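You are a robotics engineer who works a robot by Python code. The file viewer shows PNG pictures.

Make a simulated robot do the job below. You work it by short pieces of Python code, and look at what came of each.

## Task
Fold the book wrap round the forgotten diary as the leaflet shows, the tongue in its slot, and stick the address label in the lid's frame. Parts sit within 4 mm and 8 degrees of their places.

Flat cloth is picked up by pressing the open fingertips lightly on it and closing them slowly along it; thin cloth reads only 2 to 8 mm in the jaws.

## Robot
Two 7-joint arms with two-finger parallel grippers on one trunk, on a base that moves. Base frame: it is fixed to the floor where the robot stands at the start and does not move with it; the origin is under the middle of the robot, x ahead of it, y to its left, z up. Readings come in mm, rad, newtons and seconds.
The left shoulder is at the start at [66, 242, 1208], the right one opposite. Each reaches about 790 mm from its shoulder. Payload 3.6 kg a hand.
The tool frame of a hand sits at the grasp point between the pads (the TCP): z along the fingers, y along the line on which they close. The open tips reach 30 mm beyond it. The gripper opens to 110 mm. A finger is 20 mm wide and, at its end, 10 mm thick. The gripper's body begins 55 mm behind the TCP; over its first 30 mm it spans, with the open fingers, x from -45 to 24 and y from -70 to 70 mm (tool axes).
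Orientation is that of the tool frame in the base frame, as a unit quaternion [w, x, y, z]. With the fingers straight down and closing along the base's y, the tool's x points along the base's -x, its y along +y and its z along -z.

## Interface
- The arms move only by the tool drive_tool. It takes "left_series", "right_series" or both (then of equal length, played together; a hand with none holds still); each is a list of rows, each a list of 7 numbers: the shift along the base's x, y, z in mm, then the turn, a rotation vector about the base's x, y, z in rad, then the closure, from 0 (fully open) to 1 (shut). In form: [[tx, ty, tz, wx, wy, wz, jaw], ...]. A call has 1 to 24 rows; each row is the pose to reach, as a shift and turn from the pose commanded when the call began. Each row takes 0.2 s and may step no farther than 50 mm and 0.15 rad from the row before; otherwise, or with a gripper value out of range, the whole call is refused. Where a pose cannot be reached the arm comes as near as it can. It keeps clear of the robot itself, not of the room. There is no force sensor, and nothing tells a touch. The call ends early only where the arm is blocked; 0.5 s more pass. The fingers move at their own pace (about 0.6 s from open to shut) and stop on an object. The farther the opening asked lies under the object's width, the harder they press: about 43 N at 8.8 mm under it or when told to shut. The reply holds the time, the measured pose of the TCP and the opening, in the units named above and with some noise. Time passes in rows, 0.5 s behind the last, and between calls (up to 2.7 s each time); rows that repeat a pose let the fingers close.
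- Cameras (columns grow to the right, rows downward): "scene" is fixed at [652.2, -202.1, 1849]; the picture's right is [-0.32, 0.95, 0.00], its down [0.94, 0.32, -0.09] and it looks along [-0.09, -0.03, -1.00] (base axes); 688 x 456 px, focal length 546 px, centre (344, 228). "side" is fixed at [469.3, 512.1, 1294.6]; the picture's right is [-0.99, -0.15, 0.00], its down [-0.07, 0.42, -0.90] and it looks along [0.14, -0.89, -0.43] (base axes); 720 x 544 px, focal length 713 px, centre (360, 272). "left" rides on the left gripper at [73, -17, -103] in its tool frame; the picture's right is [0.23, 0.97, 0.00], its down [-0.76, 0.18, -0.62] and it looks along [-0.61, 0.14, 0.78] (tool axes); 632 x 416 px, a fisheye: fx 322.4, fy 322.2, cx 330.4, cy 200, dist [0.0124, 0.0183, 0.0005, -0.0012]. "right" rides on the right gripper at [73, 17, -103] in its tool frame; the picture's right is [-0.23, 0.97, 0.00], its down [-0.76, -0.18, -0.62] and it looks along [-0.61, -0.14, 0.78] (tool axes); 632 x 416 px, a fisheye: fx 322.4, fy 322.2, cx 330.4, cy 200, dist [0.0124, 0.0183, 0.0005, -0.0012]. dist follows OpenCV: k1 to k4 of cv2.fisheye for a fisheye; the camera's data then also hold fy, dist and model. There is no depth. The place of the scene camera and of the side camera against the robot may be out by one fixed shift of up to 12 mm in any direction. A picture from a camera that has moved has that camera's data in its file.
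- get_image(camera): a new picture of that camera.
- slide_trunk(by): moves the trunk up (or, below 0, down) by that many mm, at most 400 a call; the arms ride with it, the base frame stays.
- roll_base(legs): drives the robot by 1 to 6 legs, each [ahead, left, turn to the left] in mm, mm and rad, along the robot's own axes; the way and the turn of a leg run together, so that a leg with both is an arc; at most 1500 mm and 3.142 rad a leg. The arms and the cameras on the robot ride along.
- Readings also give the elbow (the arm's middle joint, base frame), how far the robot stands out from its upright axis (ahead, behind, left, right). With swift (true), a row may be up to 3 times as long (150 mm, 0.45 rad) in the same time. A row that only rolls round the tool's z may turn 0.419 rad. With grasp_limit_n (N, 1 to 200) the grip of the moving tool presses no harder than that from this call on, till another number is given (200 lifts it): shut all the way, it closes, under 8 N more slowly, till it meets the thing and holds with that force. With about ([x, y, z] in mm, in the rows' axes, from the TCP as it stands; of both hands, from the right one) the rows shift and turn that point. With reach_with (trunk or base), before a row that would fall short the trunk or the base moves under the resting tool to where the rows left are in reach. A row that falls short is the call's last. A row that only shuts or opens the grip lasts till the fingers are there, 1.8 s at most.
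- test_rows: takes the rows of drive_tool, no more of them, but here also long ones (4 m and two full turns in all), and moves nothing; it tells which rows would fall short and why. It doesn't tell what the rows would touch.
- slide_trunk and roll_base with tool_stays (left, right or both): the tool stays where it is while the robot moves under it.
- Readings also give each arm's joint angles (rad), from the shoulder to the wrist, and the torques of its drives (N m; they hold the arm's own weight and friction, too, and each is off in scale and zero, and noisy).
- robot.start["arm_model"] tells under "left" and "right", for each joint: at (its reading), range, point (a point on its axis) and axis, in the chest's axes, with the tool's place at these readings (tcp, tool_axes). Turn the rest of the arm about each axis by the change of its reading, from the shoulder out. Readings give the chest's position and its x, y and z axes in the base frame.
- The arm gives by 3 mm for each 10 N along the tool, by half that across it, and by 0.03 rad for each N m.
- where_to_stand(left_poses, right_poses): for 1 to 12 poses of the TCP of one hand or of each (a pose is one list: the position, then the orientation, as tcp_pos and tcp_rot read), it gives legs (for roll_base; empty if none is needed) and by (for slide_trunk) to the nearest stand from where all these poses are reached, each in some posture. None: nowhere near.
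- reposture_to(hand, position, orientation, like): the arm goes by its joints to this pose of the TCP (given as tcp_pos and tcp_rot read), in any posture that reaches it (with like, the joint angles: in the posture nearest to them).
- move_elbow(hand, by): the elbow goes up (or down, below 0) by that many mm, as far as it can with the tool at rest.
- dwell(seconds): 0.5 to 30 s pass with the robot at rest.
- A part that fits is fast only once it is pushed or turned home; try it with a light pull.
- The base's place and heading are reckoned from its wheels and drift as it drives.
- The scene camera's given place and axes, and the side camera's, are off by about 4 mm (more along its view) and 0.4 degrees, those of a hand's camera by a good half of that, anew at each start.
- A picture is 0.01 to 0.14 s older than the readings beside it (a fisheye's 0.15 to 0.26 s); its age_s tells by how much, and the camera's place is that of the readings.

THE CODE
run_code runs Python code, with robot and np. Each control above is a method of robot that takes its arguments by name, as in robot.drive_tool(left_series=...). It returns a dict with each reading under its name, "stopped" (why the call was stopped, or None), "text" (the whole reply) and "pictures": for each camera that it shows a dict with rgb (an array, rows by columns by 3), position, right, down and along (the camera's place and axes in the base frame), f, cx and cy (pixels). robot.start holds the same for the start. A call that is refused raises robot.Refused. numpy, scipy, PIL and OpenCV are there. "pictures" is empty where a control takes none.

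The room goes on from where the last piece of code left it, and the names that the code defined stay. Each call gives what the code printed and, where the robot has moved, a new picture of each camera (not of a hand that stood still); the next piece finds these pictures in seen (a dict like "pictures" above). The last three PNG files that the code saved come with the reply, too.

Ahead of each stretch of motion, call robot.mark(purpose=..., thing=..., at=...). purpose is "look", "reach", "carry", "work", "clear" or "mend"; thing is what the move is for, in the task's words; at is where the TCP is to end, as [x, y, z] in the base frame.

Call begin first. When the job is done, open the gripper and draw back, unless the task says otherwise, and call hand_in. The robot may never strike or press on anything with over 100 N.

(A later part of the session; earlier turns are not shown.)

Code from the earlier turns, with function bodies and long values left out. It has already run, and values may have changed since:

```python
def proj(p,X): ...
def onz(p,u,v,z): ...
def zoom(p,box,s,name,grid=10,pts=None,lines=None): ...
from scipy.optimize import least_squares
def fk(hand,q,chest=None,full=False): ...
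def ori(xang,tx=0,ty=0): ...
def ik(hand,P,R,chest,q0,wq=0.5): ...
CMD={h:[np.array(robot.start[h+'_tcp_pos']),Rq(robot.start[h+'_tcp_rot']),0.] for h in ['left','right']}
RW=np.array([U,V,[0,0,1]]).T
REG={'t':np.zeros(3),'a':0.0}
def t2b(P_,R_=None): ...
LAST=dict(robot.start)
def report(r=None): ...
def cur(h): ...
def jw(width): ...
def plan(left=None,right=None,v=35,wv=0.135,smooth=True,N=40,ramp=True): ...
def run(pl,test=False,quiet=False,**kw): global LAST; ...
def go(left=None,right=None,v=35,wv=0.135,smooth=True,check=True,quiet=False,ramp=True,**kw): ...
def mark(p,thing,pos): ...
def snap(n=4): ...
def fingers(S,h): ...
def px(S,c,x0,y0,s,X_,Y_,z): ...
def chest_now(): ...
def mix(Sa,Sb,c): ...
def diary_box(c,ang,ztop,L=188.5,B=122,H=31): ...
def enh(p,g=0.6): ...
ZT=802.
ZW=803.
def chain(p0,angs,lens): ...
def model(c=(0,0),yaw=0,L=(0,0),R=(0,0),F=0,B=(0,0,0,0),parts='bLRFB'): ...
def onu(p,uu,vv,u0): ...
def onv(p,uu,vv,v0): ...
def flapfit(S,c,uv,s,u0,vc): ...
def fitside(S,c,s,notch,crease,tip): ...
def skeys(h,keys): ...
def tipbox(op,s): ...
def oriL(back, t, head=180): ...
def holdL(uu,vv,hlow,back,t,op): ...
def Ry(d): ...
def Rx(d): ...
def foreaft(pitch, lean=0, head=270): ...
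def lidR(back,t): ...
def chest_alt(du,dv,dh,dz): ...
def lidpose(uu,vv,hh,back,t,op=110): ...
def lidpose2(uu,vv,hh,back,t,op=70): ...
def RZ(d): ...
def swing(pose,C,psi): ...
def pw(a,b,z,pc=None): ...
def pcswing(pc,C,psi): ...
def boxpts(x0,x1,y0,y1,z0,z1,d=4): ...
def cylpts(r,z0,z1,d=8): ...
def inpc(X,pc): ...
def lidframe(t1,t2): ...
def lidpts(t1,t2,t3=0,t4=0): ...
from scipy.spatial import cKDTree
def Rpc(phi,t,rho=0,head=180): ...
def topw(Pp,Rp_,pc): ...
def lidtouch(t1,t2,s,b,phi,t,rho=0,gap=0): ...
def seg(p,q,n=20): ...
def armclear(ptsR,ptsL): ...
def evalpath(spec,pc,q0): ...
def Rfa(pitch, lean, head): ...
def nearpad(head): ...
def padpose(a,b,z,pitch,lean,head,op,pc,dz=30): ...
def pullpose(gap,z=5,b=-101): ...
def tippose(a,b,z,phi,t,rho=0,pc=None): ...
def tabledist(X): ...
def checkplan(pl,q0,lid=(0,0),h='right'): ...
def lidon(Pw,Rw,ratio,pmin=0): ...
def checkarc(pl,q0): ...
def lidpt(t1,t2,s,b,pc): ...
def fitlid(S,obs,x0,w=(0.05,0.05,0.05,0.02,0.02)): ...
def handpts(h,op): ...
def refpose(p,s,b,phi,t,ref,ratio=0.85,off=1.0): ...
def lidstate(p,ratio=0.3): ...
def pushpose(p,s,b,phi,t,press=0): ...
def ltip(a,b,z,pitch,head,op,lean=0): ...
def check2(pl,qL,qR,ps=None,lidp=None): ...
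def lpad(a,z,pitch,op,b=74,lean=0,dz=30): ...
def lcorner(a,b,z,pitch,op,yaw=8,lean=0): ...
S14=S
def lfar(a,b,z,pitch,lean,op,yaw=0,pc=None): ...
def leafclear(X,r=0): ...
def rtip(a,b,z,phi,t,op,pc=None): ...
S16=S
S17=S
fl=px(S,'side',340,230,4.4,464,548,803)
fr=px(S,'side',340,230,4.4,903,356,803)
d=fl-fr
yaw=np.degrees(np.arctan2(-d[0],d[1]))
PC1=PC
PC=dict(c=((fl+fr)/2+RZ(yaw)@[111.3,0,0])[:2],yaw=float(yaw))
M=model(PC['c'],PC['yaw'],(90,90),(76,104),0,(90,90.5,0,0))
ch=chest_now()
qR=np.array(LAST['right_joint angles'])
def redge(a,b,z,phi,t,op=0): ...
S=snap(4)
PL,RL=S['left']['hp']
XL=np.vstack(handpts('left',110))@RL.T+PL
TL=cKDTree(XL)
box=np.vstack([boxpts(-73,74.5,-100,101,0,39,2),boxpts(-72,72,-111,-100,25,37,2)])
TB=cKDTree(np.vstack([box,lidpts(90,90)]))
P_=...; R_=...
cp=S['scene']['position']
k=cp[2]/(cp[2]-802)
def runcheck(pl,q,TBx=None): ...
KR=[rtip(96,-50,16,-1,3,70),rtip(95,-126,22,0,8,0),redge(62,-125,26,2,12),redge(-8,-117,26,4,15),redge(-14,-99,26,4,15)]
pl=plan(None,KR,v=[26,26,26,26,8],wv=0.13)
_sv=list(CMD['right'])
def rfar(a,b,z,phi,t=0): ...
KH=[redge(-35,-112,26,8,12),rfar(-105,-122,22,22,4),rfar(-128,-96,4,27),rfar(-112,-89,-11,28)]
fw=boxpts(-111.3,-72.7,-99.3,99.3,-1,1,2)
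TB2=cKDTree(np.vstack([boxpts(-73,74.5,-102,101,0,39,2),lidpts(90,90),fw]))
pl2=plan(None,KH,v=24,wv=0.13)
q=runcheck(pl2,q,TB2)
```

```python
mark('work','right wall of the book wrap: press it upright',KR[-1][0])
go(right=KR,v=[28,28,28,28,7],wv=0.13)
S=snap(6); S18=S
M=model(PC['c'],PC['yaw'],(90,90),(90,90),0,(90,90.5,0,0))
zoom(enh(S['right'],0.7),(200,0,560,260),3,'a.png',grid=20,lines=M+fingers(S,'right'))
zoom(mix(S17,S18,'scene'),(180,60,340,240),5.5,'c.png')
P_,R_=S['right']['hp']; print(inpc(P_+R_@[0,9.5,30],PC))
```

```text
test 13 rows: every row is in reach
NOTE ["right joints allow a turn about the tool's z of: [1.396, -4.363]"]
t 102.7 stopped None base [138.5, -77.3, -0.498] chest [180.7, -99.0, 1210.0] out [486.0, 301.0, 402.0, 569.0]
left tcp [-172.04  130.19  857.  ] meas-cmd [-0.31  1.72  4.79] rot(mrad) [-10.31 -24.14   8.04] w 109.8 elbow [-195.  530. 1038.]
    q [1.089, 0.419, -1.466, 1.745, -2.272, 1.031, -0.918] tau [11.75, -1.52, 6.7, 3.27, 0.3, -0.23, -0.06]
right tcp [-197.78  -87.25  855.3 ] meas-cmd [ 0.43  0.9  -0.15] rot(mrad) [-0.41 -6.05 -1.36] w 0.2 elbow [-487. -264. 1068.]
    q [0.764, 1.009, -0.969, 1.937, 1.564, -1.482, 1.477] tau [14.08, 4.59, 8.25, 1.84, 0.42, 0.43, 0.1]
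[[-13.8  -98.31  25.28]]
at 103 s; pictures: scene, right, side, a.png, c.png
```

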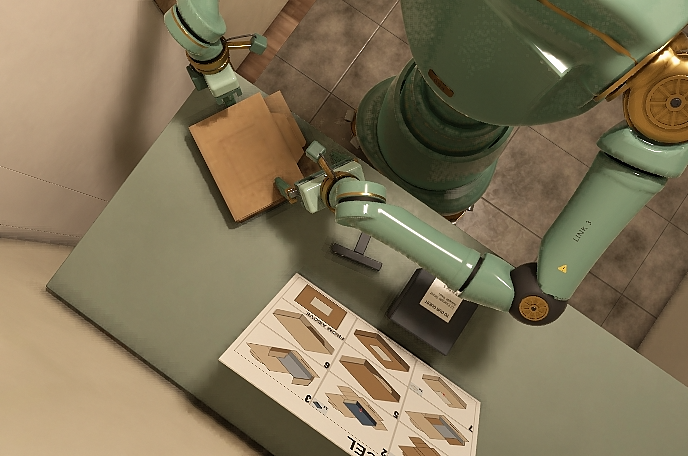

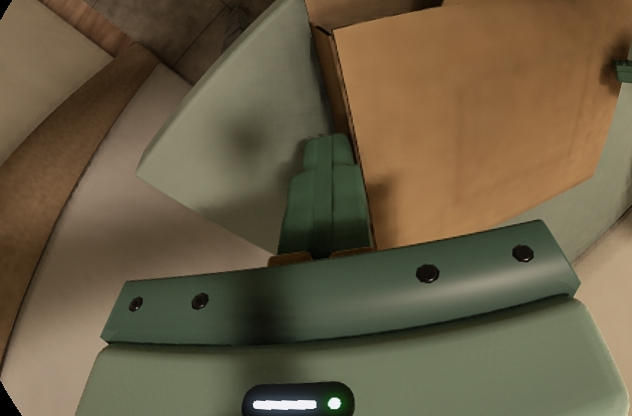

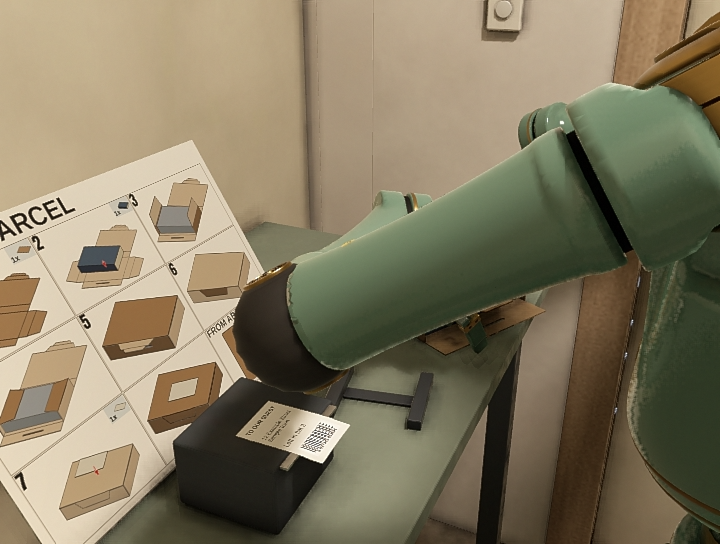

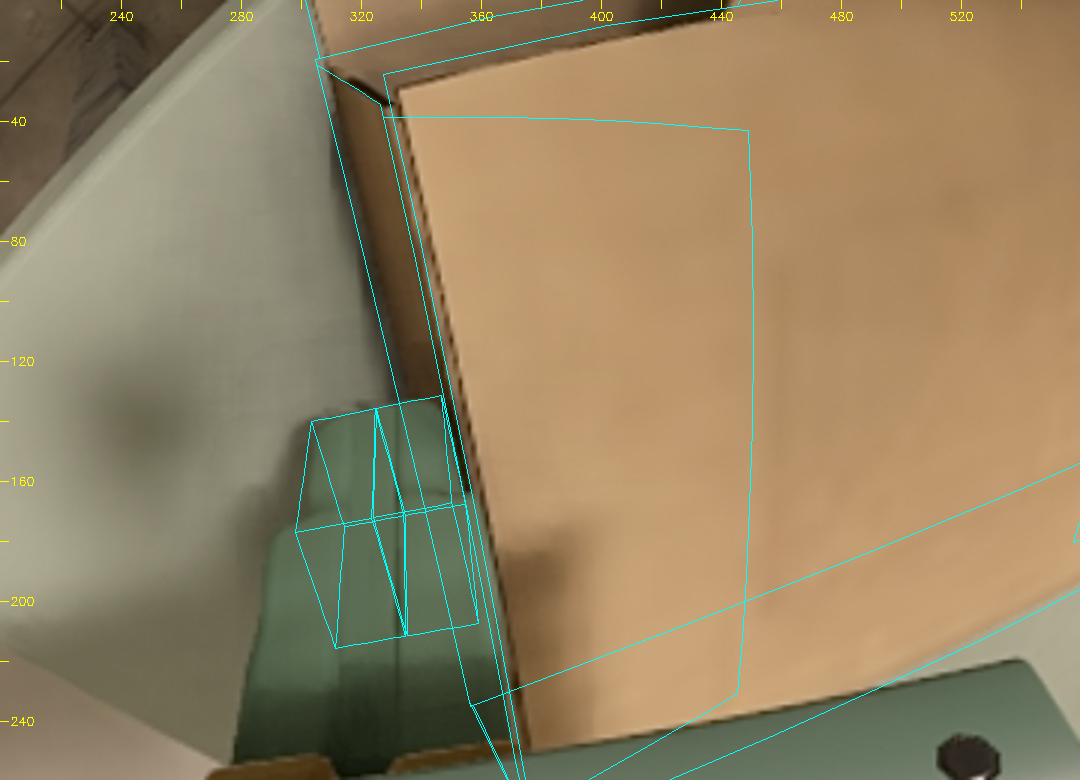

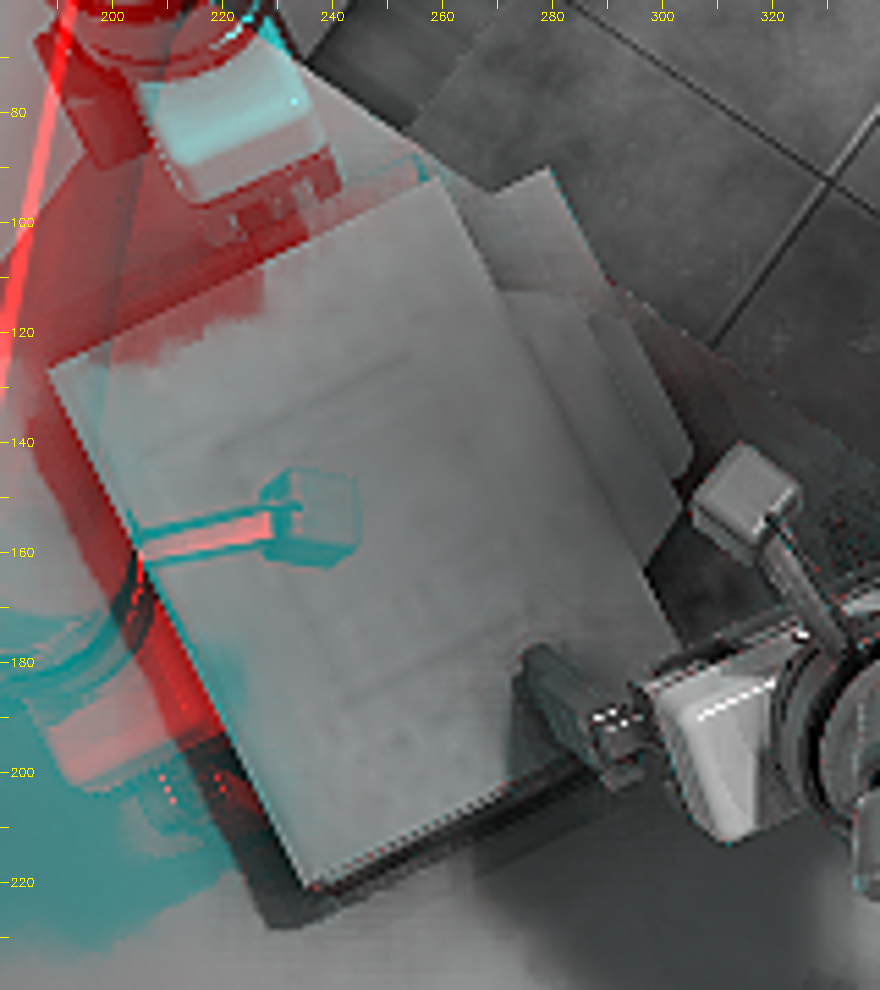

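```python
go(right=[redge(-14,-94.3,26,4,15)],v=2.5,quiet=True,check=False)
S=snap(4); S19=S
zoom(enh(S['right'],0.7),(260,0,460,200),5,'a.png')
P_,R_=S['right']['hp']; print(inpc(P_+R_@[0,9.5,30],PC))
zoom(mix(S18,S19,'scene'),(180,60,340,240),5.5,'c.png')
report()
```

```text
NOTE ["right joints allow a turn about the tool's z of: [1.396, -4.363]"]
[[-12.49 -95.11  25.41]]
t 103.3 stopped None base [138.5, -77.3, -0.498] chest [180.5, -99.1, 1210.0] out [486.0, 301.0, 402.0, 567.0]
left tcp [-172.07  130.29  857.  ] meas-cmd [-0.34  1.82  4.79] rot(mrad) [ -8.81 -25.09  10.23] w 109.8 elbow [-195.  530. 1038.]
    q [1.089, 0.419, -1.466, 1.745, -2.274, 1.031, -0.916] tau [11.21, -1.6, 6.02, 4.07, 0.25, -0.26, 0.03]
right tcp [-195.57  -85.23  854.9 ] meas-cmd [ 0.48 -1.26 -0.55] rot(mrad) [-2.21 -3.9  -1.31] w 0.2 elbow [-483. -260. 1063.]
    q [0.771, 0.998, -0.974, 1.936, 1.562, -1.492, 1.489] tau [14.4, 3.01, 8.32, 2.63, 0.84, 0.92, 0.09]
at 103 s; pictures: scene, side, a.png, c.png
```

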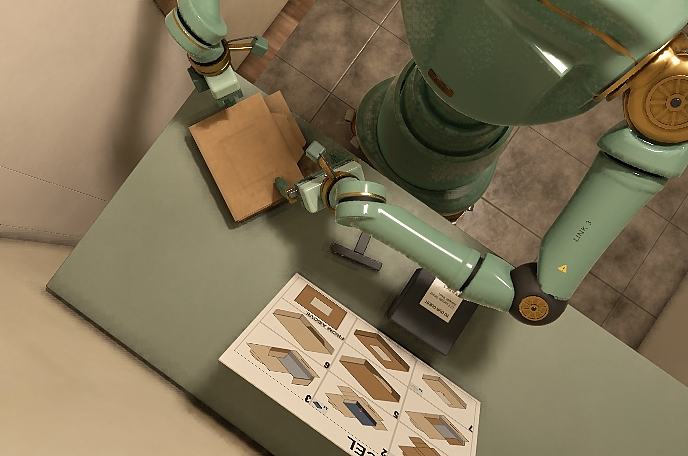

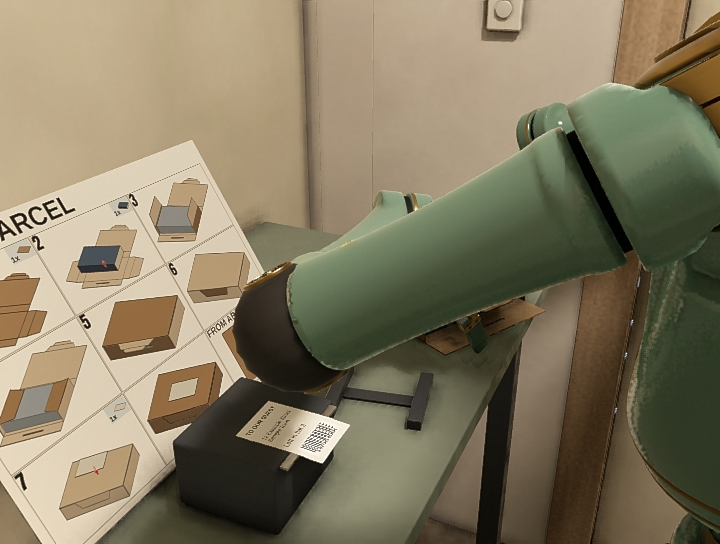

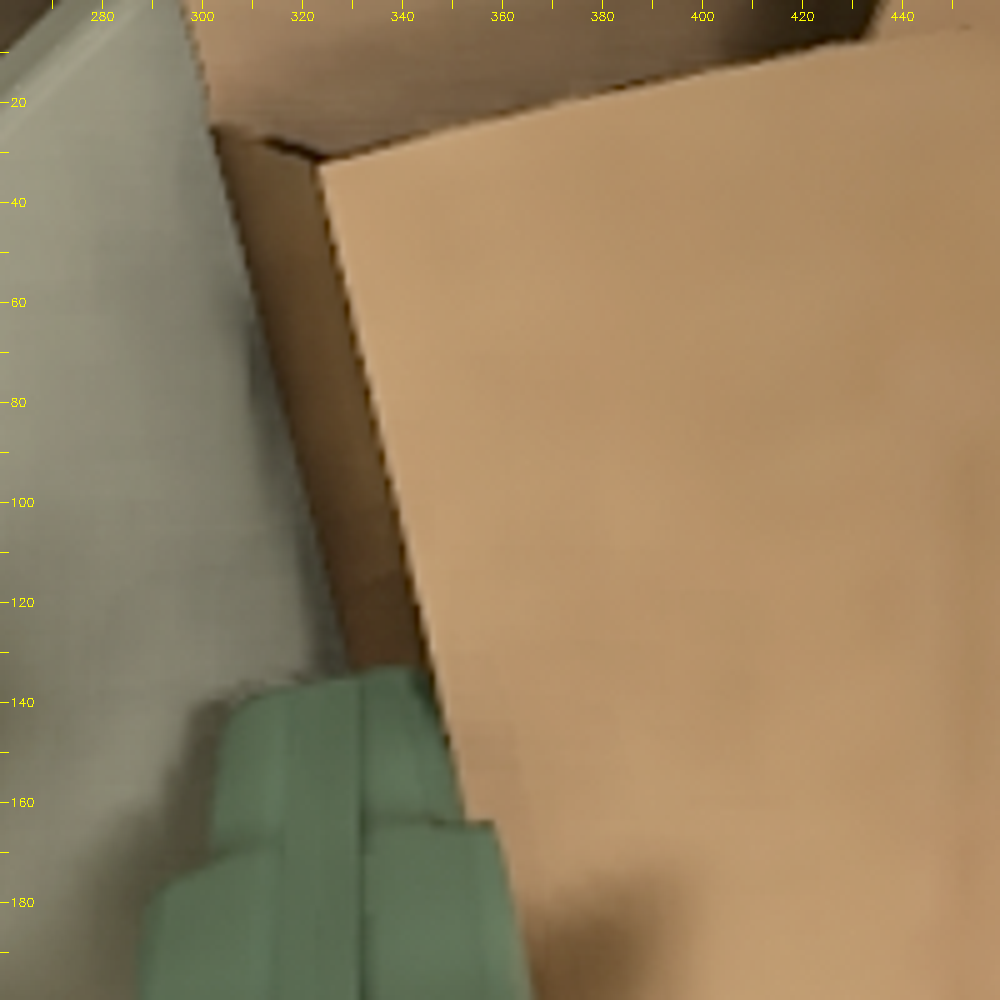

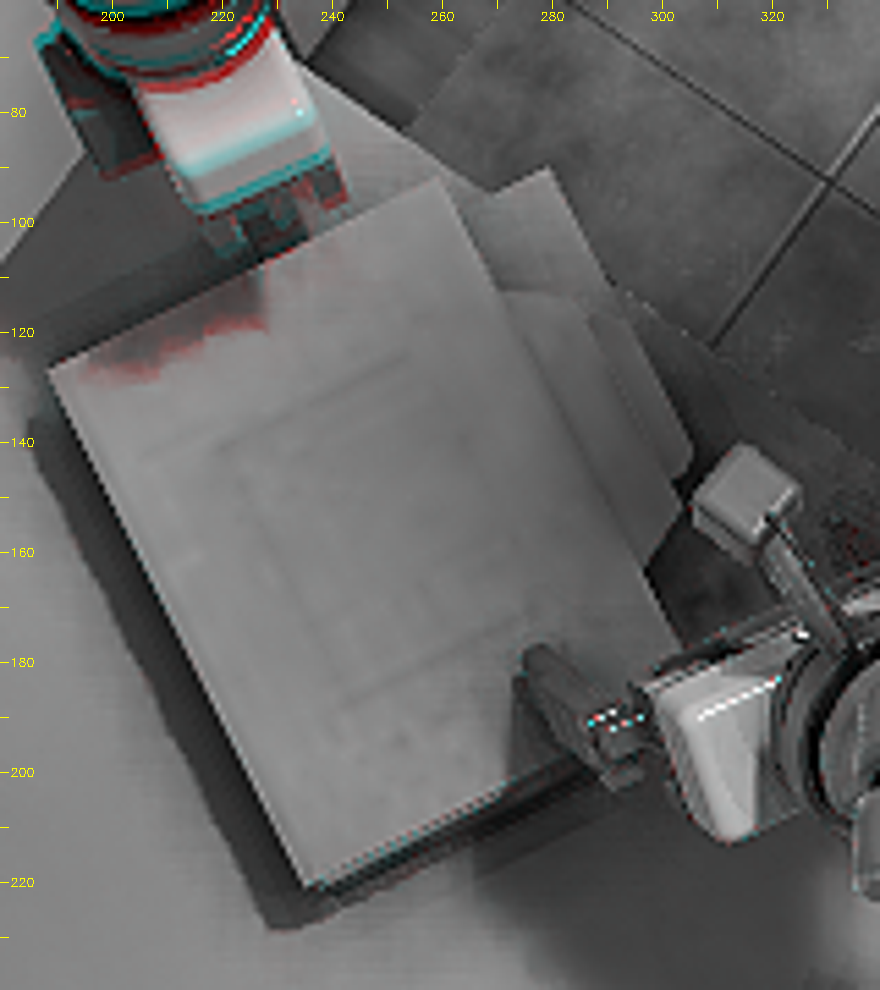

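```python
S19b=snap(24); PC19=dict(PC)
KH=[redge(-30,-110,26,7,13),rfar(-100,-120,22,20,4),rfar(-126,-97,6,27),rfar(-114,-89,-9,28)]
mark('reach','front wall of the book wrap, at its overhanging corner',KH[-1][0])
go(right=KH,v=[16,26,24,14],wv=0.13)
S=snap(6); S20=S
TE=[[(-254.5,-167.5,ZT),(-254.5,300,ZT)]]
zoom(enh(S['right'],0.7),(220,20,620,260),2.7,'a.png',grid=20,lines=M+fingers(S,'right')+TE)
zoom(enh(S['right'],0.6),(280,70,440,220),6,'b.png')
P_,R_=S['right']['hp']; print(inpc(P_+R_@[-10,0,30],PC))
```

```text
test 10 rows: every row is in reach
NOTE ["right joints allow a turn about the tool's z of: [2.094, -5.934]"]
t 106.2 stopped None base [138.5, -77.2, -0.498] chest [180.9, -98.7, 1210.0] out [486.0, 301.0, 402.0, 526.0]
left tcp [-172.1   130.38  857.  ] meas-cmd [-0.37  1.91  4.79] rot(mrad) [-11.82 -23.18   5.86] w 109.9 elbow [-195.  530. 1038.]
    q [1.089, 0.419, -1.466, 1.745, -2.272, 1.031, -0.918] tau [11.5, -1.92, 6.53, 3.29, 0.32, -0.13, 0.02]
right tcp [-293.31   -8.7   814.4 ] meas-cmd [-0.06 -0.25 -1.39] rot(mrad) [ 0.17 -8.5  -8.08] w 0.2 elbow [-518. -218.  994.]
    q [0.473, 0.841, -1.229, 2.335, 0.74, -1.976, 2.231] tau [7.88, 3.41, 5.43, 3.82, -0.62, -0.22, 0.08]
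[[-113.55  -89.64  -10.29]]
at 106 s; pictures: scene, right, side, a.png, b.png
```

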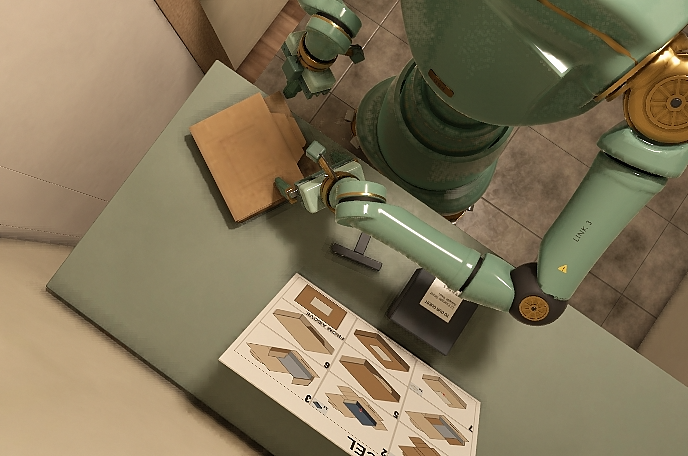

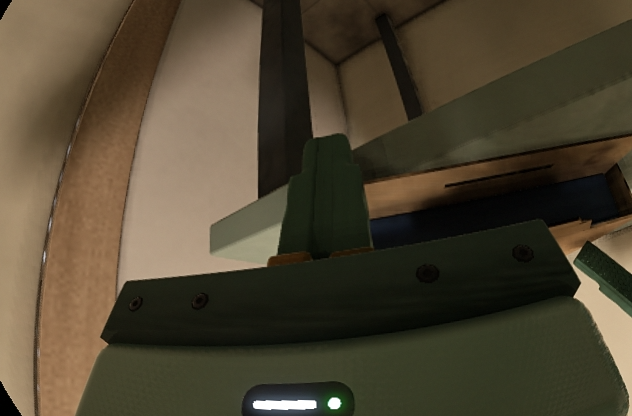

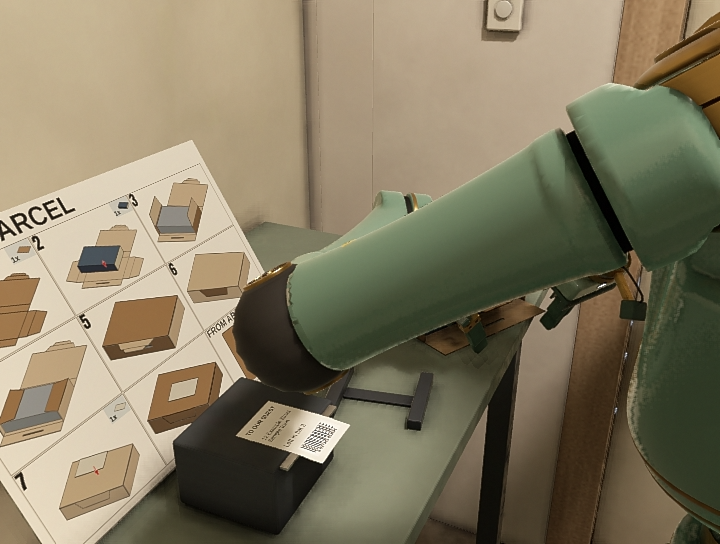

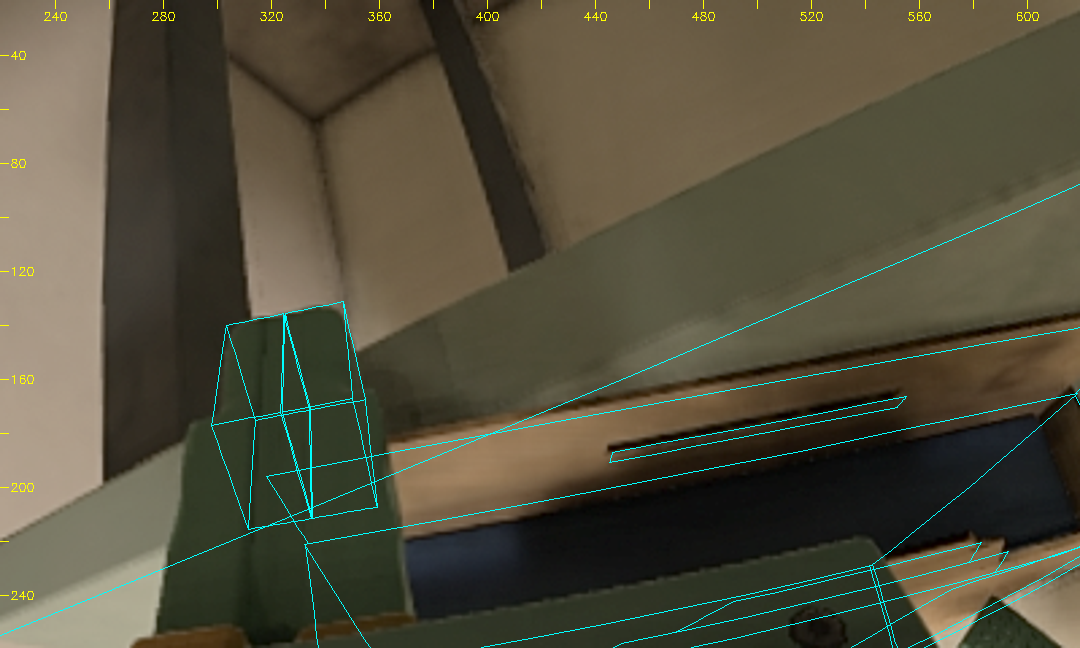

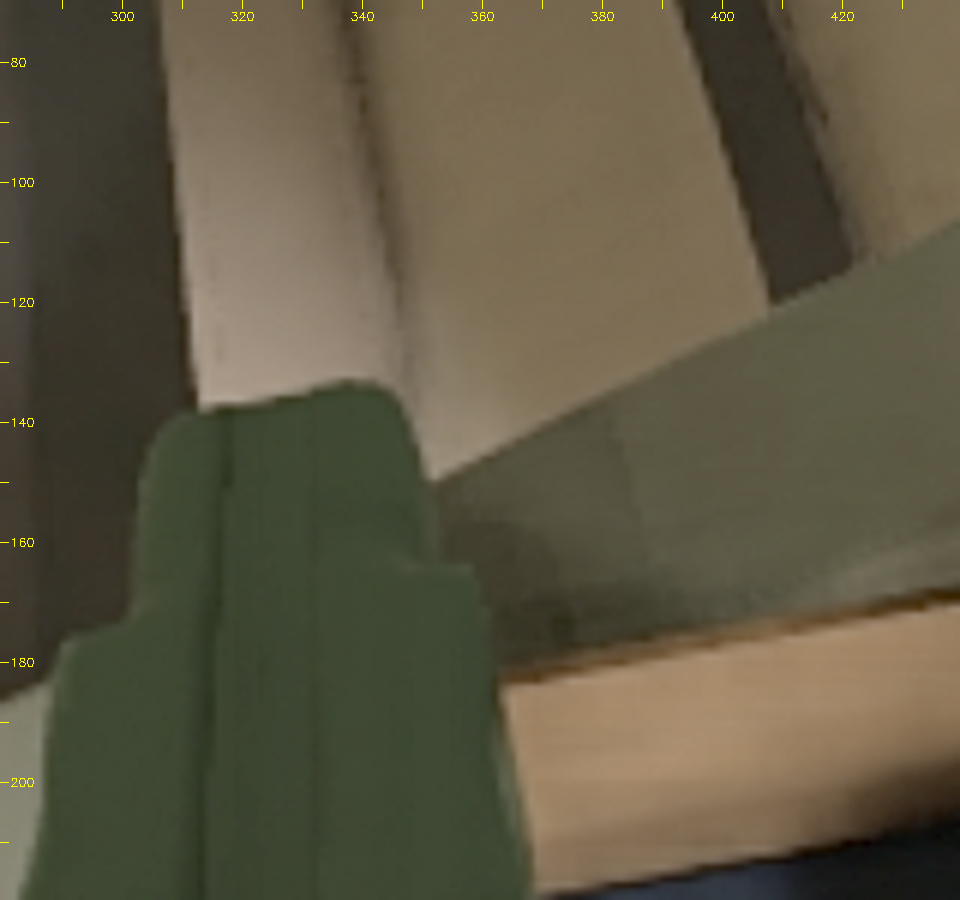

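```python
KA=[rfar(-106,-91,-10,28),rfar(-104.5,-91,-3,28),rfar(-102.5,-90,4,28),rfar(-97,-88,12.5,28),rfar(-90,-86,19,28),rfar(-83.5,-84,22.5,28)]
mark('work','front wall of the book wrap',KA[-1][0])
go(right=KA,v=7,wv=0.1)
S=snap(6); S21=S
M=model(PC['c'],PC['yaw'],(90,90),(87,93),65,(90,90.5,0,0))
zoom(enh(S['right'],0.7),(220,60,620,300),2.7,'a.png',grid=20,lines=M+fingers(S,'right'))
zoom(enh(S['left'],0.7),(140,0,540,260),2.7,'b.png',grid=20,lines=M+fingers(S,'left'))
```

```text
test 9 rows: every row is in reach
NOTE ["right joints allow a turn about the tool's z of: [1.92, -5.934]"]
t 108.5 stopped None base [138.5, -77.2, -0.498] chest [180.8, -98.7, 1210.4] out [486.0, 301.0, 402.0, 527.0]
left tcp [-170.03  129.74  857.7 ] meas-cmd [1.7  1.28 5.49] rot(mrad) [-10.31 -24.14   8.04] w 109.9 elbow [-195.  530. 1038.]
    q [1.087, 0.419, -1.466, 1.744, -2.274, 1.03, -0.918] tau [11.21, -1.48, 6.14, 4.04, 0.43, -0.15, 0.04]
right tcp [-263.36  -17.85  848.2 ] meas-cmd [0.51 0.22 0.91] rot(mrad) [ 2.1  -8.69 -7.63] w 0.2 elbow [-491. -224. 1010.]
    q [0.569, 0.836, -1.159, 2.347, 0.916, -2.049, 2.215] tau [10.43, 3.91, 6.43, 3.1, -0.49, -0.1, -0.01]
at 108 s; pictures: scene, right, side, a.png, b.png
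```

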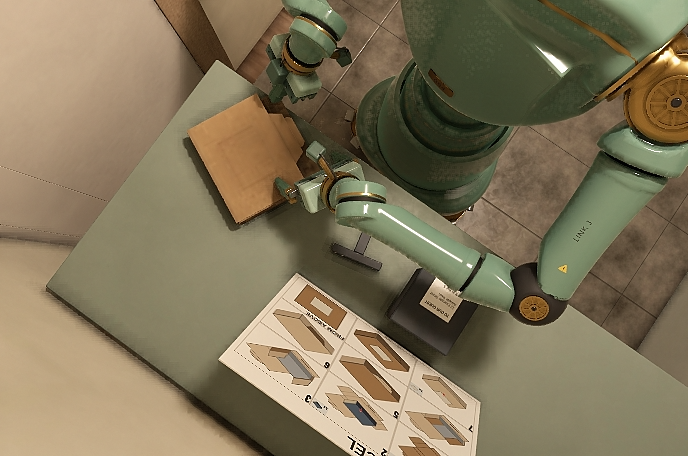

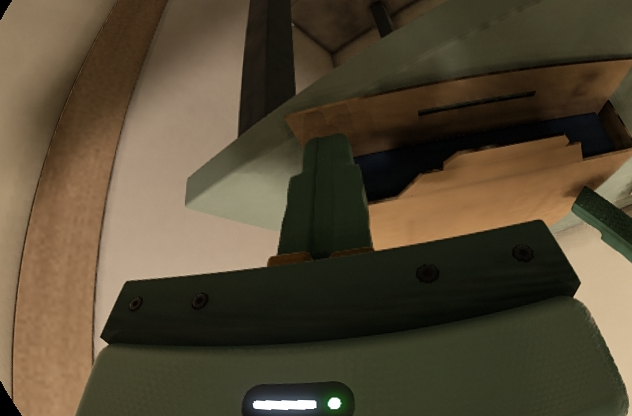

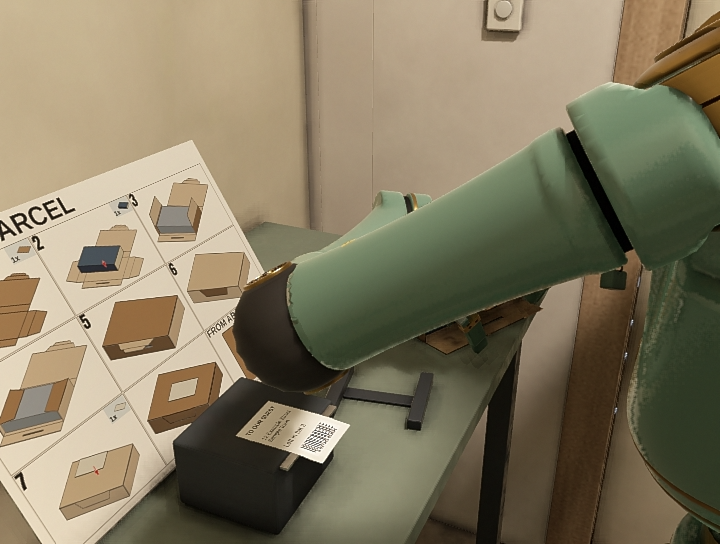

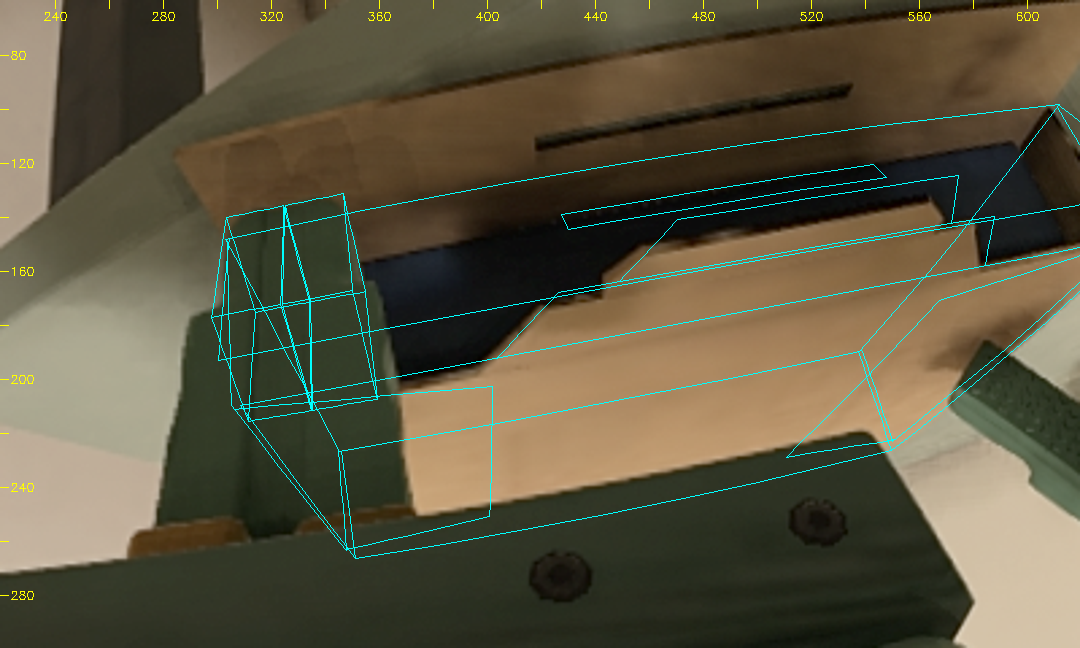

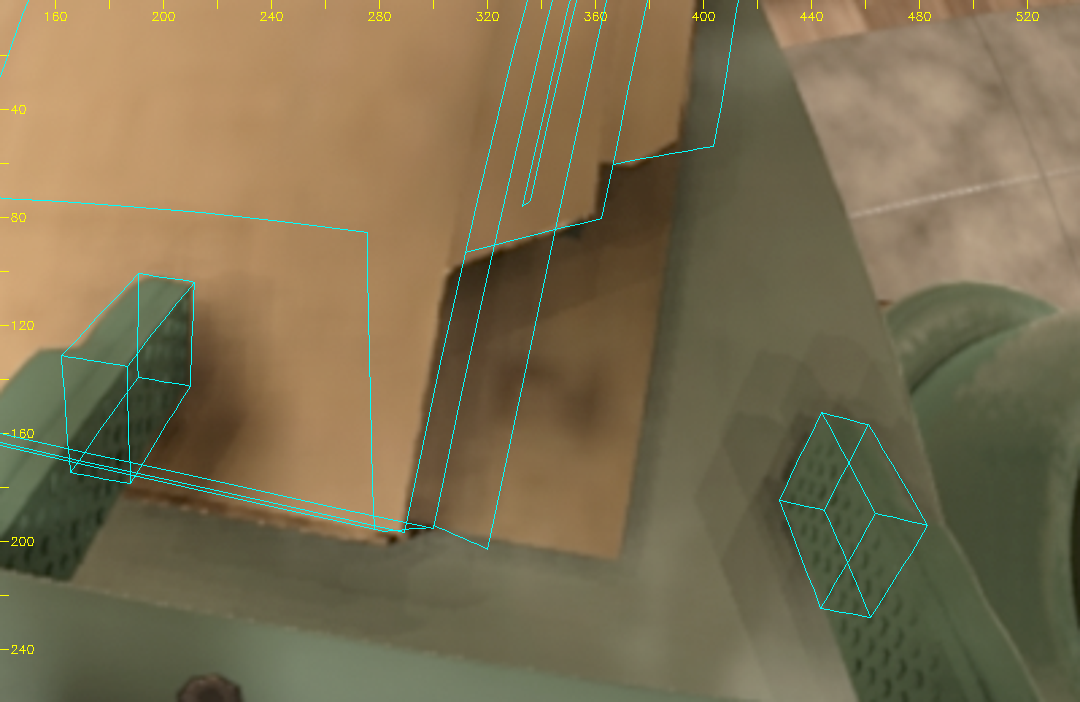

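```python
zoom(enh(S20['right'],0.6),(350,110,632,250),3.8,'a.png',grid=10)
zoom(enh(S21['right'],0.6),(270,50,632,210),3,'b.png',grid=10)
zoom(mix(S20,S21,'scene'),(180,60,340,240),5.5,'c.png')
```

```text
at 108 s; pictures: a.png, b.png, c.png
```

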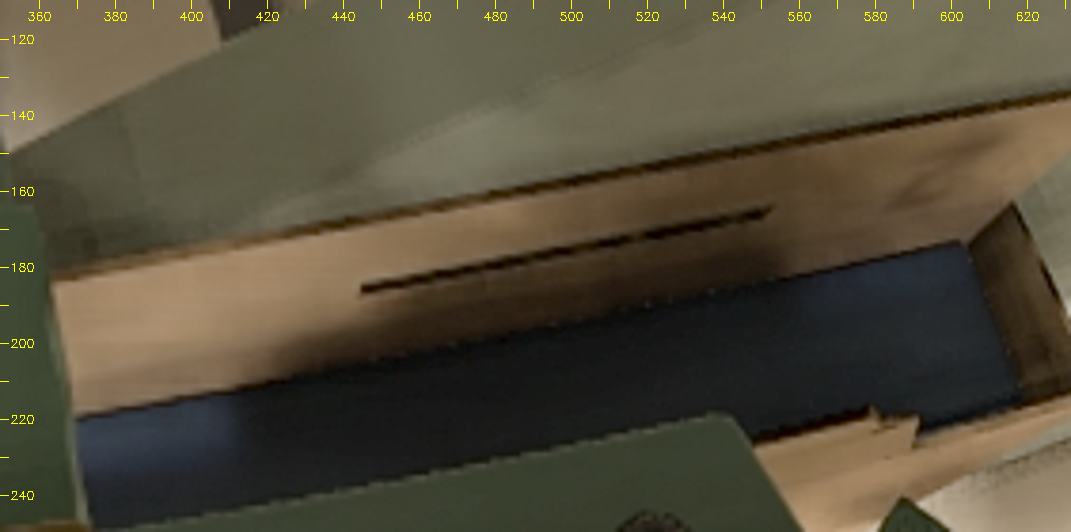

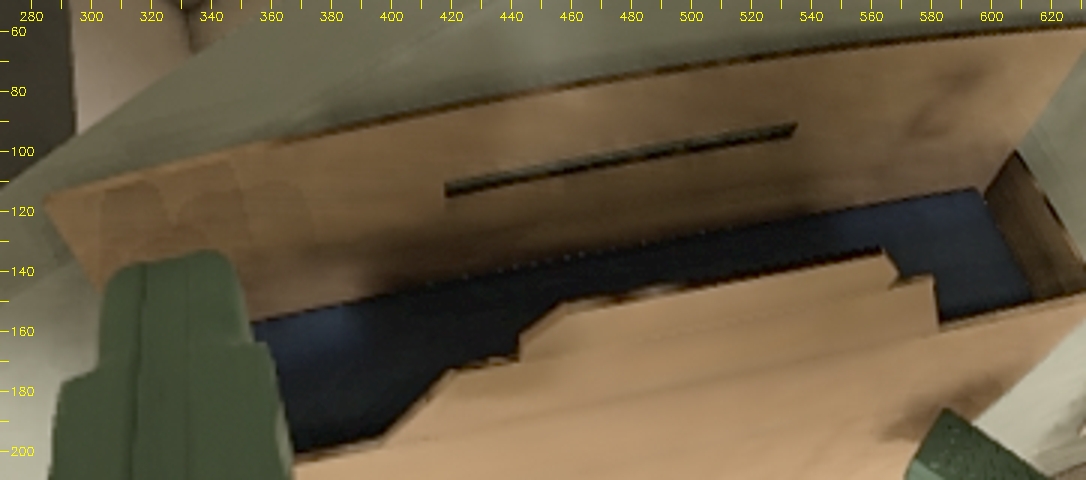

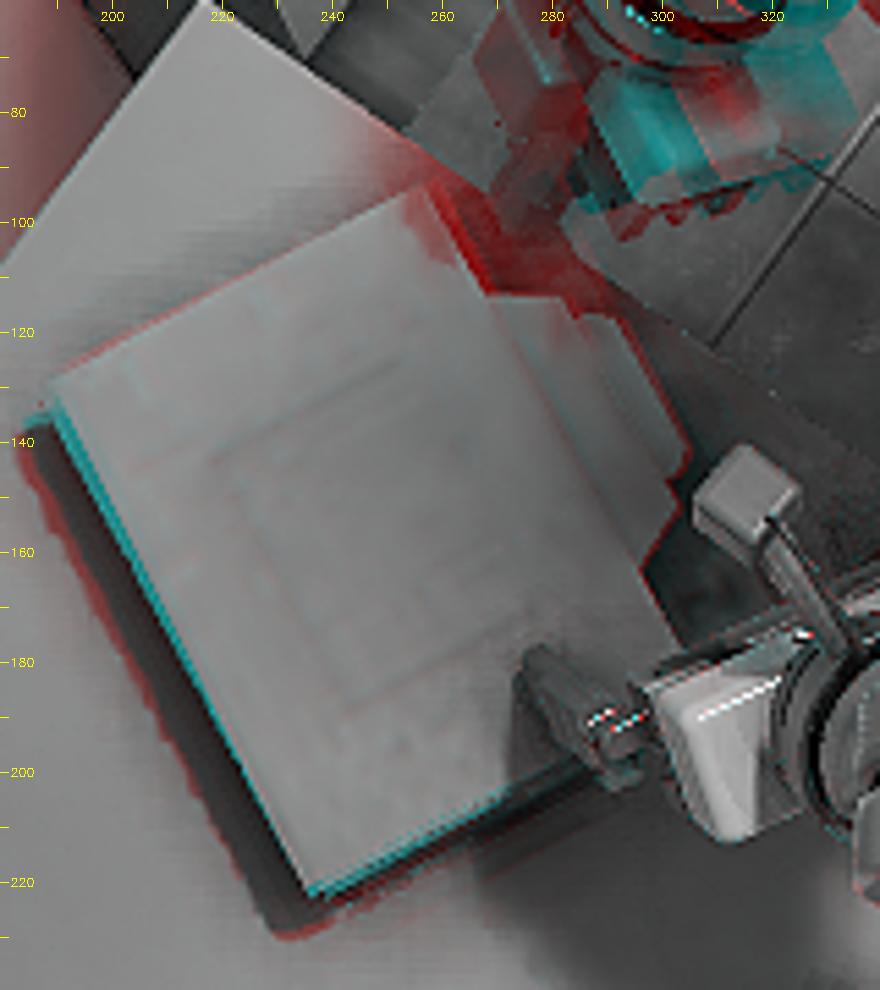

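```python
def uvz(x0,y0,s,X_,Y_): return np.array([x0+(X_+.5)/s-.5,y0+(Y_+.5)/s-.5])
def fitcam(p,pts,lines,pc0,extra=None):
    def pcof(x): return dict(c=pc0['c']+RZ(pc0['yaw'])[:2,:2]@x[:2],yaw=pc0['yaw']+x[3])
    def f(x):
        pc=pcof(x); r=[]
        for X,uv in pts: r+=list(proj(p,pw(X[0],X[1],X[2]+x[2],pc))[0]-uv)
        for (A,B),uv in lines:
            L=proj(p,np.array([pw(*(np.array(A)+(np.array(B)-np.array(A))*k+[0,0,x[2]]),pc) for k in np.linspace(0,1,400)]))
            d=L-uv; i=np.argmin(np.linalg.norm(d,axis=1)); i=min(i,398); t=L[i+1]-L[i]; t/=np.linalg.norm(t); r.append(t[0]*d[i][1]-t[1]*d[i][0])
        return np.array(r+[0.3*x[3]])
    s=least_squares(f,np.zeros(4),diff_step=None,x_scale=1); print('da,db,dz,dyaw',s.x.round(2),'res',s.fun.round(1)); return pcof(s.x),s.x[2]
ED=((-111.3,-110,.75),(-111.3,110,.75)); DB=((-59.5,-110,.75),(-59.5,110,.75))
u=lambda X_,Y_:uvz(350,110,3.8,X_,Y_)
pc20,dz20=fitcam(S20['right'],[((-87.5,-34,.75),u(362,293)),((-87.5,34,.75),u(768,216)),((-71.7,99.3,.75),u(1014,203))],[(ED,u(56,282)),(ED,u(560,187)),(ED,u(1068,100)),(DB,u(78,416)),(DB,u(520,327)),(DB,u(962,241))],PC)
P_,R_=S20['right']['hp']; print('tip far edge',inpc(P_+R_@[-10,0,30],pc20)-[0,0,dz20],'diary FL',inpc(onz(S20['right'],*u(962,241),ZW+.75+dz20),pc20))
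u=lambda X_,Y_:uvz(270,50,3,X_,Y_)
pc21,dz21=fitcam(S21['right'],[((-111.3,-99.3,.75),u(46,201)),((-92.5,-34,.75),u(444,184)),((-87.5,-34,.75),u(447,197)),((-92.5,34,.75),u(799,123)),((-87.5,34,.75),u(794,134)),((-71.7,99.3,.75),u(1016,150))],[(ED,u(560,89)),(ED,u(1080,29)),(DB,u(255,323)),(DB,u(975,187))],PC)
P_,R_=S21['right']['hp']; print('tip far edge',inpc(P_+R_@[-10,0,30],pc21)-[0,0,dz21],'diary FL',inpc(onz(S21['right'],*u(975,187),ZW+.75+dz21),pc21))
print(pw(-111.3,-99.3,0,pc20),pw(-111.3,-99.3,0,pc21))
# table edge in both pictures
print([onz(S20['right'],*uvz(350,110,3.8,*p),802+dz20) for p in ((330,180),(520,88),(720,20))])
print([onz(S21['right'],*uvz(270,50,3,*p),802+dz21) for p in ((270,140),(370,78),(480,20))])
```

```text
da,db,dz,dyaw [-0.21  0.56 -2.7   0.06] res [ 0.3  0.7 -0.2  0.6  0.2  0.2 -0.6  0.  -0.5 -0.5  0.9 -0.7  0. ]
tip far edge [[-113.44  -90.08   -7.58]] diary FL [[-57.9   95.12  -1.95]]
da,db,dz,dyaw [ 5.61  2.38 -1.46  2.25] res [-0.6  0.4  1.2 -0.8  0.3  0.6 -0.  -0.4 -0.8  1.7 -0.1  0.4 -0.1 -1.1 -0.5 -0.   0.7]
tip far edge [[-91.39 -82.01  25.18]] diary FL [[-59.45  93.81  -0.71]]
[-275.15  -28.96  803.  ] [-267.62  -35.51  803.  ]
[array([-257.26,   26.51,  799.3 ]), array([-259.61,   51.98,  799.3 ]), array([-255.74,   76.55,  799.3 ])]
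[array([-251.16,   -1.99,  800.54]), array([-252.21,   17.17,  800.54]), array([-251.91,   35.88,  800.54])]
at 108 s; pictures: none, as the robot has not moved
```

```python
PC=pc21; print(PC)
P_,R_=cur('right'); print('cmd tip',inpc(P_+R_@[-10,0,30],PC))
ch=chest_now(); qL=np.array(LAST['left_joint angles']); qR=np.array(LAST['right_joint angles'])
OFF=np.array([0.3,0,2.0])   # true minus commanded, right hand
def rpad(a,b,z,pitch,op,lean=0,d=0,pc=None): return padpose(a-OFF[0],b-OFF[1],z-OFF[2],pitch,lean,270,op,pc or PC,30-d)
def rmid(a,b,z,pitch,head,op):
    R_=Ry(-pitch)@ori(head); return (*topw(np.array([a,b,z])-R_@[0,0,30],R_,PC),jw(op))
KR=[rmid(-104,-92,42,32,205,0),rmid(-104,-100,46,40,245,60),rpad(-126,-100,11,45,85),rpad(-103.5,-100,-11,45,85)]
pl=plan(None,KR,v=[20,24,20,10],wv=0.135)
S=snap(4); PL,RL=S['left']['hp']; XL=np.vstack(handpts('left',110))@RL.T+PL; TL=cKDTree(XL)
q=runcheck(pl,qR,TB2); run(pl,test=True)
```

```text
{'c': array([-124.65,    6.98]), 'yaw': np.float64(-25.188174965824082)}
cmd tip [[-92.43 -82.82  22.5 ]]
op 0 [-102.  -84.   22.] f-box 16.5 b-box 64 table 19 88 L 88 0.0 [ 0.58  0.85 -1.17  2.36  0.92 -2.05  2.16] [-492. -227. 1010.] [-346.   23. 1019.]
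op 0 [-102.  -87.   31.] f-box 17.4 b-box 72 table 27 95 L 85 0.0 [ 0.61  0.87 -1.2   2.4   0.93 -2.07  2.07] [-491. -232. 1017.] [-351.   21. 1025.]
op 0 [-103.  -89.   38.] f-box 17.9 b-box 78 table 34 102 L 85 0.0 [ 0.63  0.9  -1.23  2.42  0.92 -2.07  1.96] [-491. -237. 1023.] [-357.   20. 1030.]
op 0 [-104.  -92.   42.] f-box 19.6 b-box 82 table 38 106 L 90 0.0 [ 0.65  0.92 -1.26  2.44  0.89 -2.05  1.85] [-491. -241. 1030.] [-362.   18. 1032.]
op 9 [-104.  -94.   43.] f-box 19.5 b-box 83 table 38 106 L 96 0.0 [ 0.67  0.93 -1.3   2.45  0.86 -2.06  1.75] [-490. -243. 1032.] [-367.   19. 1030.]
op 20 [-104.  -95.   44.] f-box 20.3 b-box 83 table 37 106 L 106 0.0 [ 0.69  0.93 -1.34  2.46  0.83 -2.06  1.65] [-488. -244. 1035.] [-372.   20. 1028.]
op 30 [-105.  -97.   44.] f-box 21.3 b-box 83 table 37 105 L 114 0.0 [ 0.71  0.94 -1.38  2.46  0.8  -2.07  1.55] [-487. -246. 1037.] [-377.   21. 1025.]
op 41 [-105.  -99.   45.] f-box 22.7 b-box 84 table 35 104 L 116 0.0 [ 0.72  0.95 -1.43  2.47  0.76 -2.06  1.45] [-487. -248. 1040.] [-382.   21. 1022.]
op 52 [-104. -100.   46.] f-box 25.1 b-box 86 table 34 102 L 118 0.0 [ 0.75  0.95 -1.47  2.47  0.72 -2.05  1.34] [-485. -250. 1044.] [-386.   21. 1020.]
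op 62 [-104. -100.   46.] f-box 27.9 b-box 87 table 32 101 L 122 0.0 [ 0.77  0.96 -1.52  2.47  0.68 -2.05  1.24] [-484. -251. 1047.] [-390.   21. 1017.]
op 69 [-102. -101.   45.] f-box 26.6 b-box 85 table 30 99 L 125 0.0 [ 0.79  0.96 -1.56  2.47  0.65 -2.05  1.14] [-480. -251. 1048.] [-392.   23. 1012.]
op 76 [-100. -100.   43.] f-box 22.4 b-box 83 table 28 97 L 129 0.0 [ 0.82  0.95 -1.61  2.45  0.61 -2.05  1.04] [-476. -250. 1049.] [-394.   24. 1006.]
op 84 [ -97. -100.   40.] f-box 17.8 b-box 80 table 26 94 L 126 0.0 [ 0.84  0.95 -1.66  2.43  0.57 -2.04  0.94] [-472. -250. 1051.] [-395.   24.  999.]
op 85 [ -91. -100.   33.] f-box 10.1 b-box 72 table 19 86 L 125 0.0 [ 0.86  0.94 -1.68  2.4   0.54 -2.    0.9 ] [-470. -250. 1052.] [-390.   21.  992.]
op 85 [ -84. -100.   27.] f-box 3.8 b-box 64 table 12 77 L 126 0.0 [ 0.87  0.94 -1.69  2.37  0.53 -1.95  0.89] [-468. -250. 1053.] [-384.   19.  985.]
op 85 [ -77. -100.   20.] f-box 3.6 b-box 55 table 6 68 L 126 0.0 [ 0.88  0.94 -1.69  2.34  0.51 -1.91  0.87] [-466. -250. 1054.] [-378.   16.  979.]
op 85 [ -74. -100.   17.] f-box 3.3 b-box 51 table 3 64 L 125 0.0 [ 0.89  0.93 -1.7   2.32  0.5  -1.89  0.87] [-465. -250. 1054.] [-375.   14.  976.]
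test 17 rows: every row is in reach
at 108 s; pictures: scene, side
```

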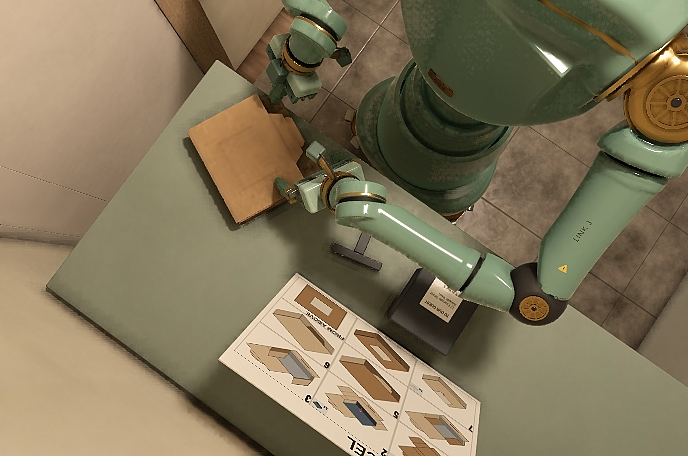

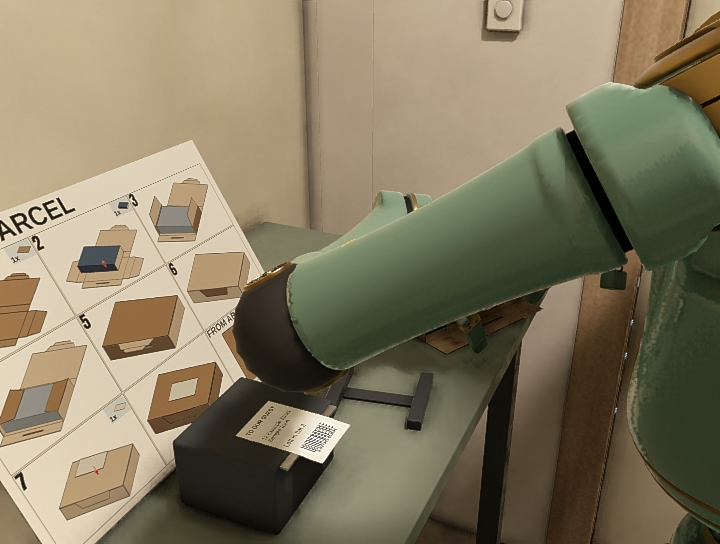

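```python
def fixjaw(pl,minmm=3.6):
    for h,L in pl.items():
        J=[CMD[h][2]]+[r[2] for r in L]; out=[J[0]]
        for i in range(1,len(J)):
            out.append(J[i] if abs(J[i]-out[-1])*110>=minmm else out[-1])
        # a small remainder is taken in the last real step
        i=len(J)-1
        if abs(out[i]-J[i])>1e-9:
            k=i
            while k>0 and out[k]==out[k-1]: k-=1
            if k>0: out[k:]=[J[i]]*(len(J)-k)
        pl[h]=[(r[0],r[1],j) for r,j in zip(L,out[1:])]
    return pl
def go2(left=None,right=None,v=35,wv=0.135,smooth=True,ramp=True,check=True,quiet=False,**kw):
    pl=fixjaw(plan(left,right,v,wv,smooth,ramp=ramp))
    if check and not run(pl,test=True): return False
    return run(pl,quiet=quiet,**kw)
Pl,Rl_=cur('left'); L0=(Pl,Rl_,0.0); L1=(Pl-[0,0,5],Rl_,0.0)
KR=[rmid(-104,-92,42,32,205,0),rmid(-104,-100,46,40,245,60),rpad(-127,-100,11,45,85),rpad(-104,-100,-12,45,85)]
mark('mend','front wall of the book wrap: rubber pad under its overhanging corner',KR[-1][0])
go2(left=[L0,L0,L0,L1],right=KR,v=[20,24,20,10],wv=0.135)
S=snap(6); S22=S
M=model(PC['c'],PC['yaw'],(90,90),(87,93),0,(90,90.5,0,0))
zoom(enh(S['right'],0.6),(130,0,530,260),2.7,'a.png',grid=20,lines=M+fingers(S,'right')+TE)
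P_,R_=S['right']['hp']; print('pad tip',inpc(P_+R_@[0,S['right']['wd']/2,30],PC))
```

```text
test 17 rows: every row is in reach
NOTE ["left joints allow a turn about the tool's z of: [3.84, -4.538]", "right joints allow a turn about the tool's z of: [3.84, -4.538]"]
t 112.4 stopped None base [138.5, -77.2, -0.498] chest [179.5, -96.7, 1209.6] out [486.0, 301.0, 404.0, 540.0]
left tcp [-172.55  130.14  855.1 ] meas-cmd [-0.82  1.68  7.89] rot(mrad) [-19.44 -34.81   4.22] w 110.0 elbow [-199.  532. 1038.]
    q [1.082, 0.421, -1.466, 1.747, -2.283, 1.019, -0.916] tau [9.28, -0.22, 4.47, 1.56, 0.19, 0.29, 0.21]
right tcp [-253.38  -41.28  841.2 ] meas-cmd [0.21 1.61 0.93] rot(mrad) [ 4.45 -0.66 -0.42] w 85.2 elbow [-469. -248. 1050.]
    q [0.873, 0.934, -1.679, 2.323, 0.504, -1.89, 0.859] tau [10.37, 3.63, 5.89, 3.0, -1.0, -0.35, 0.02]
pad tip [[-104.53  -98.37  -13.23]]
at 112 s; pictures: scene, right, side, a.png
```

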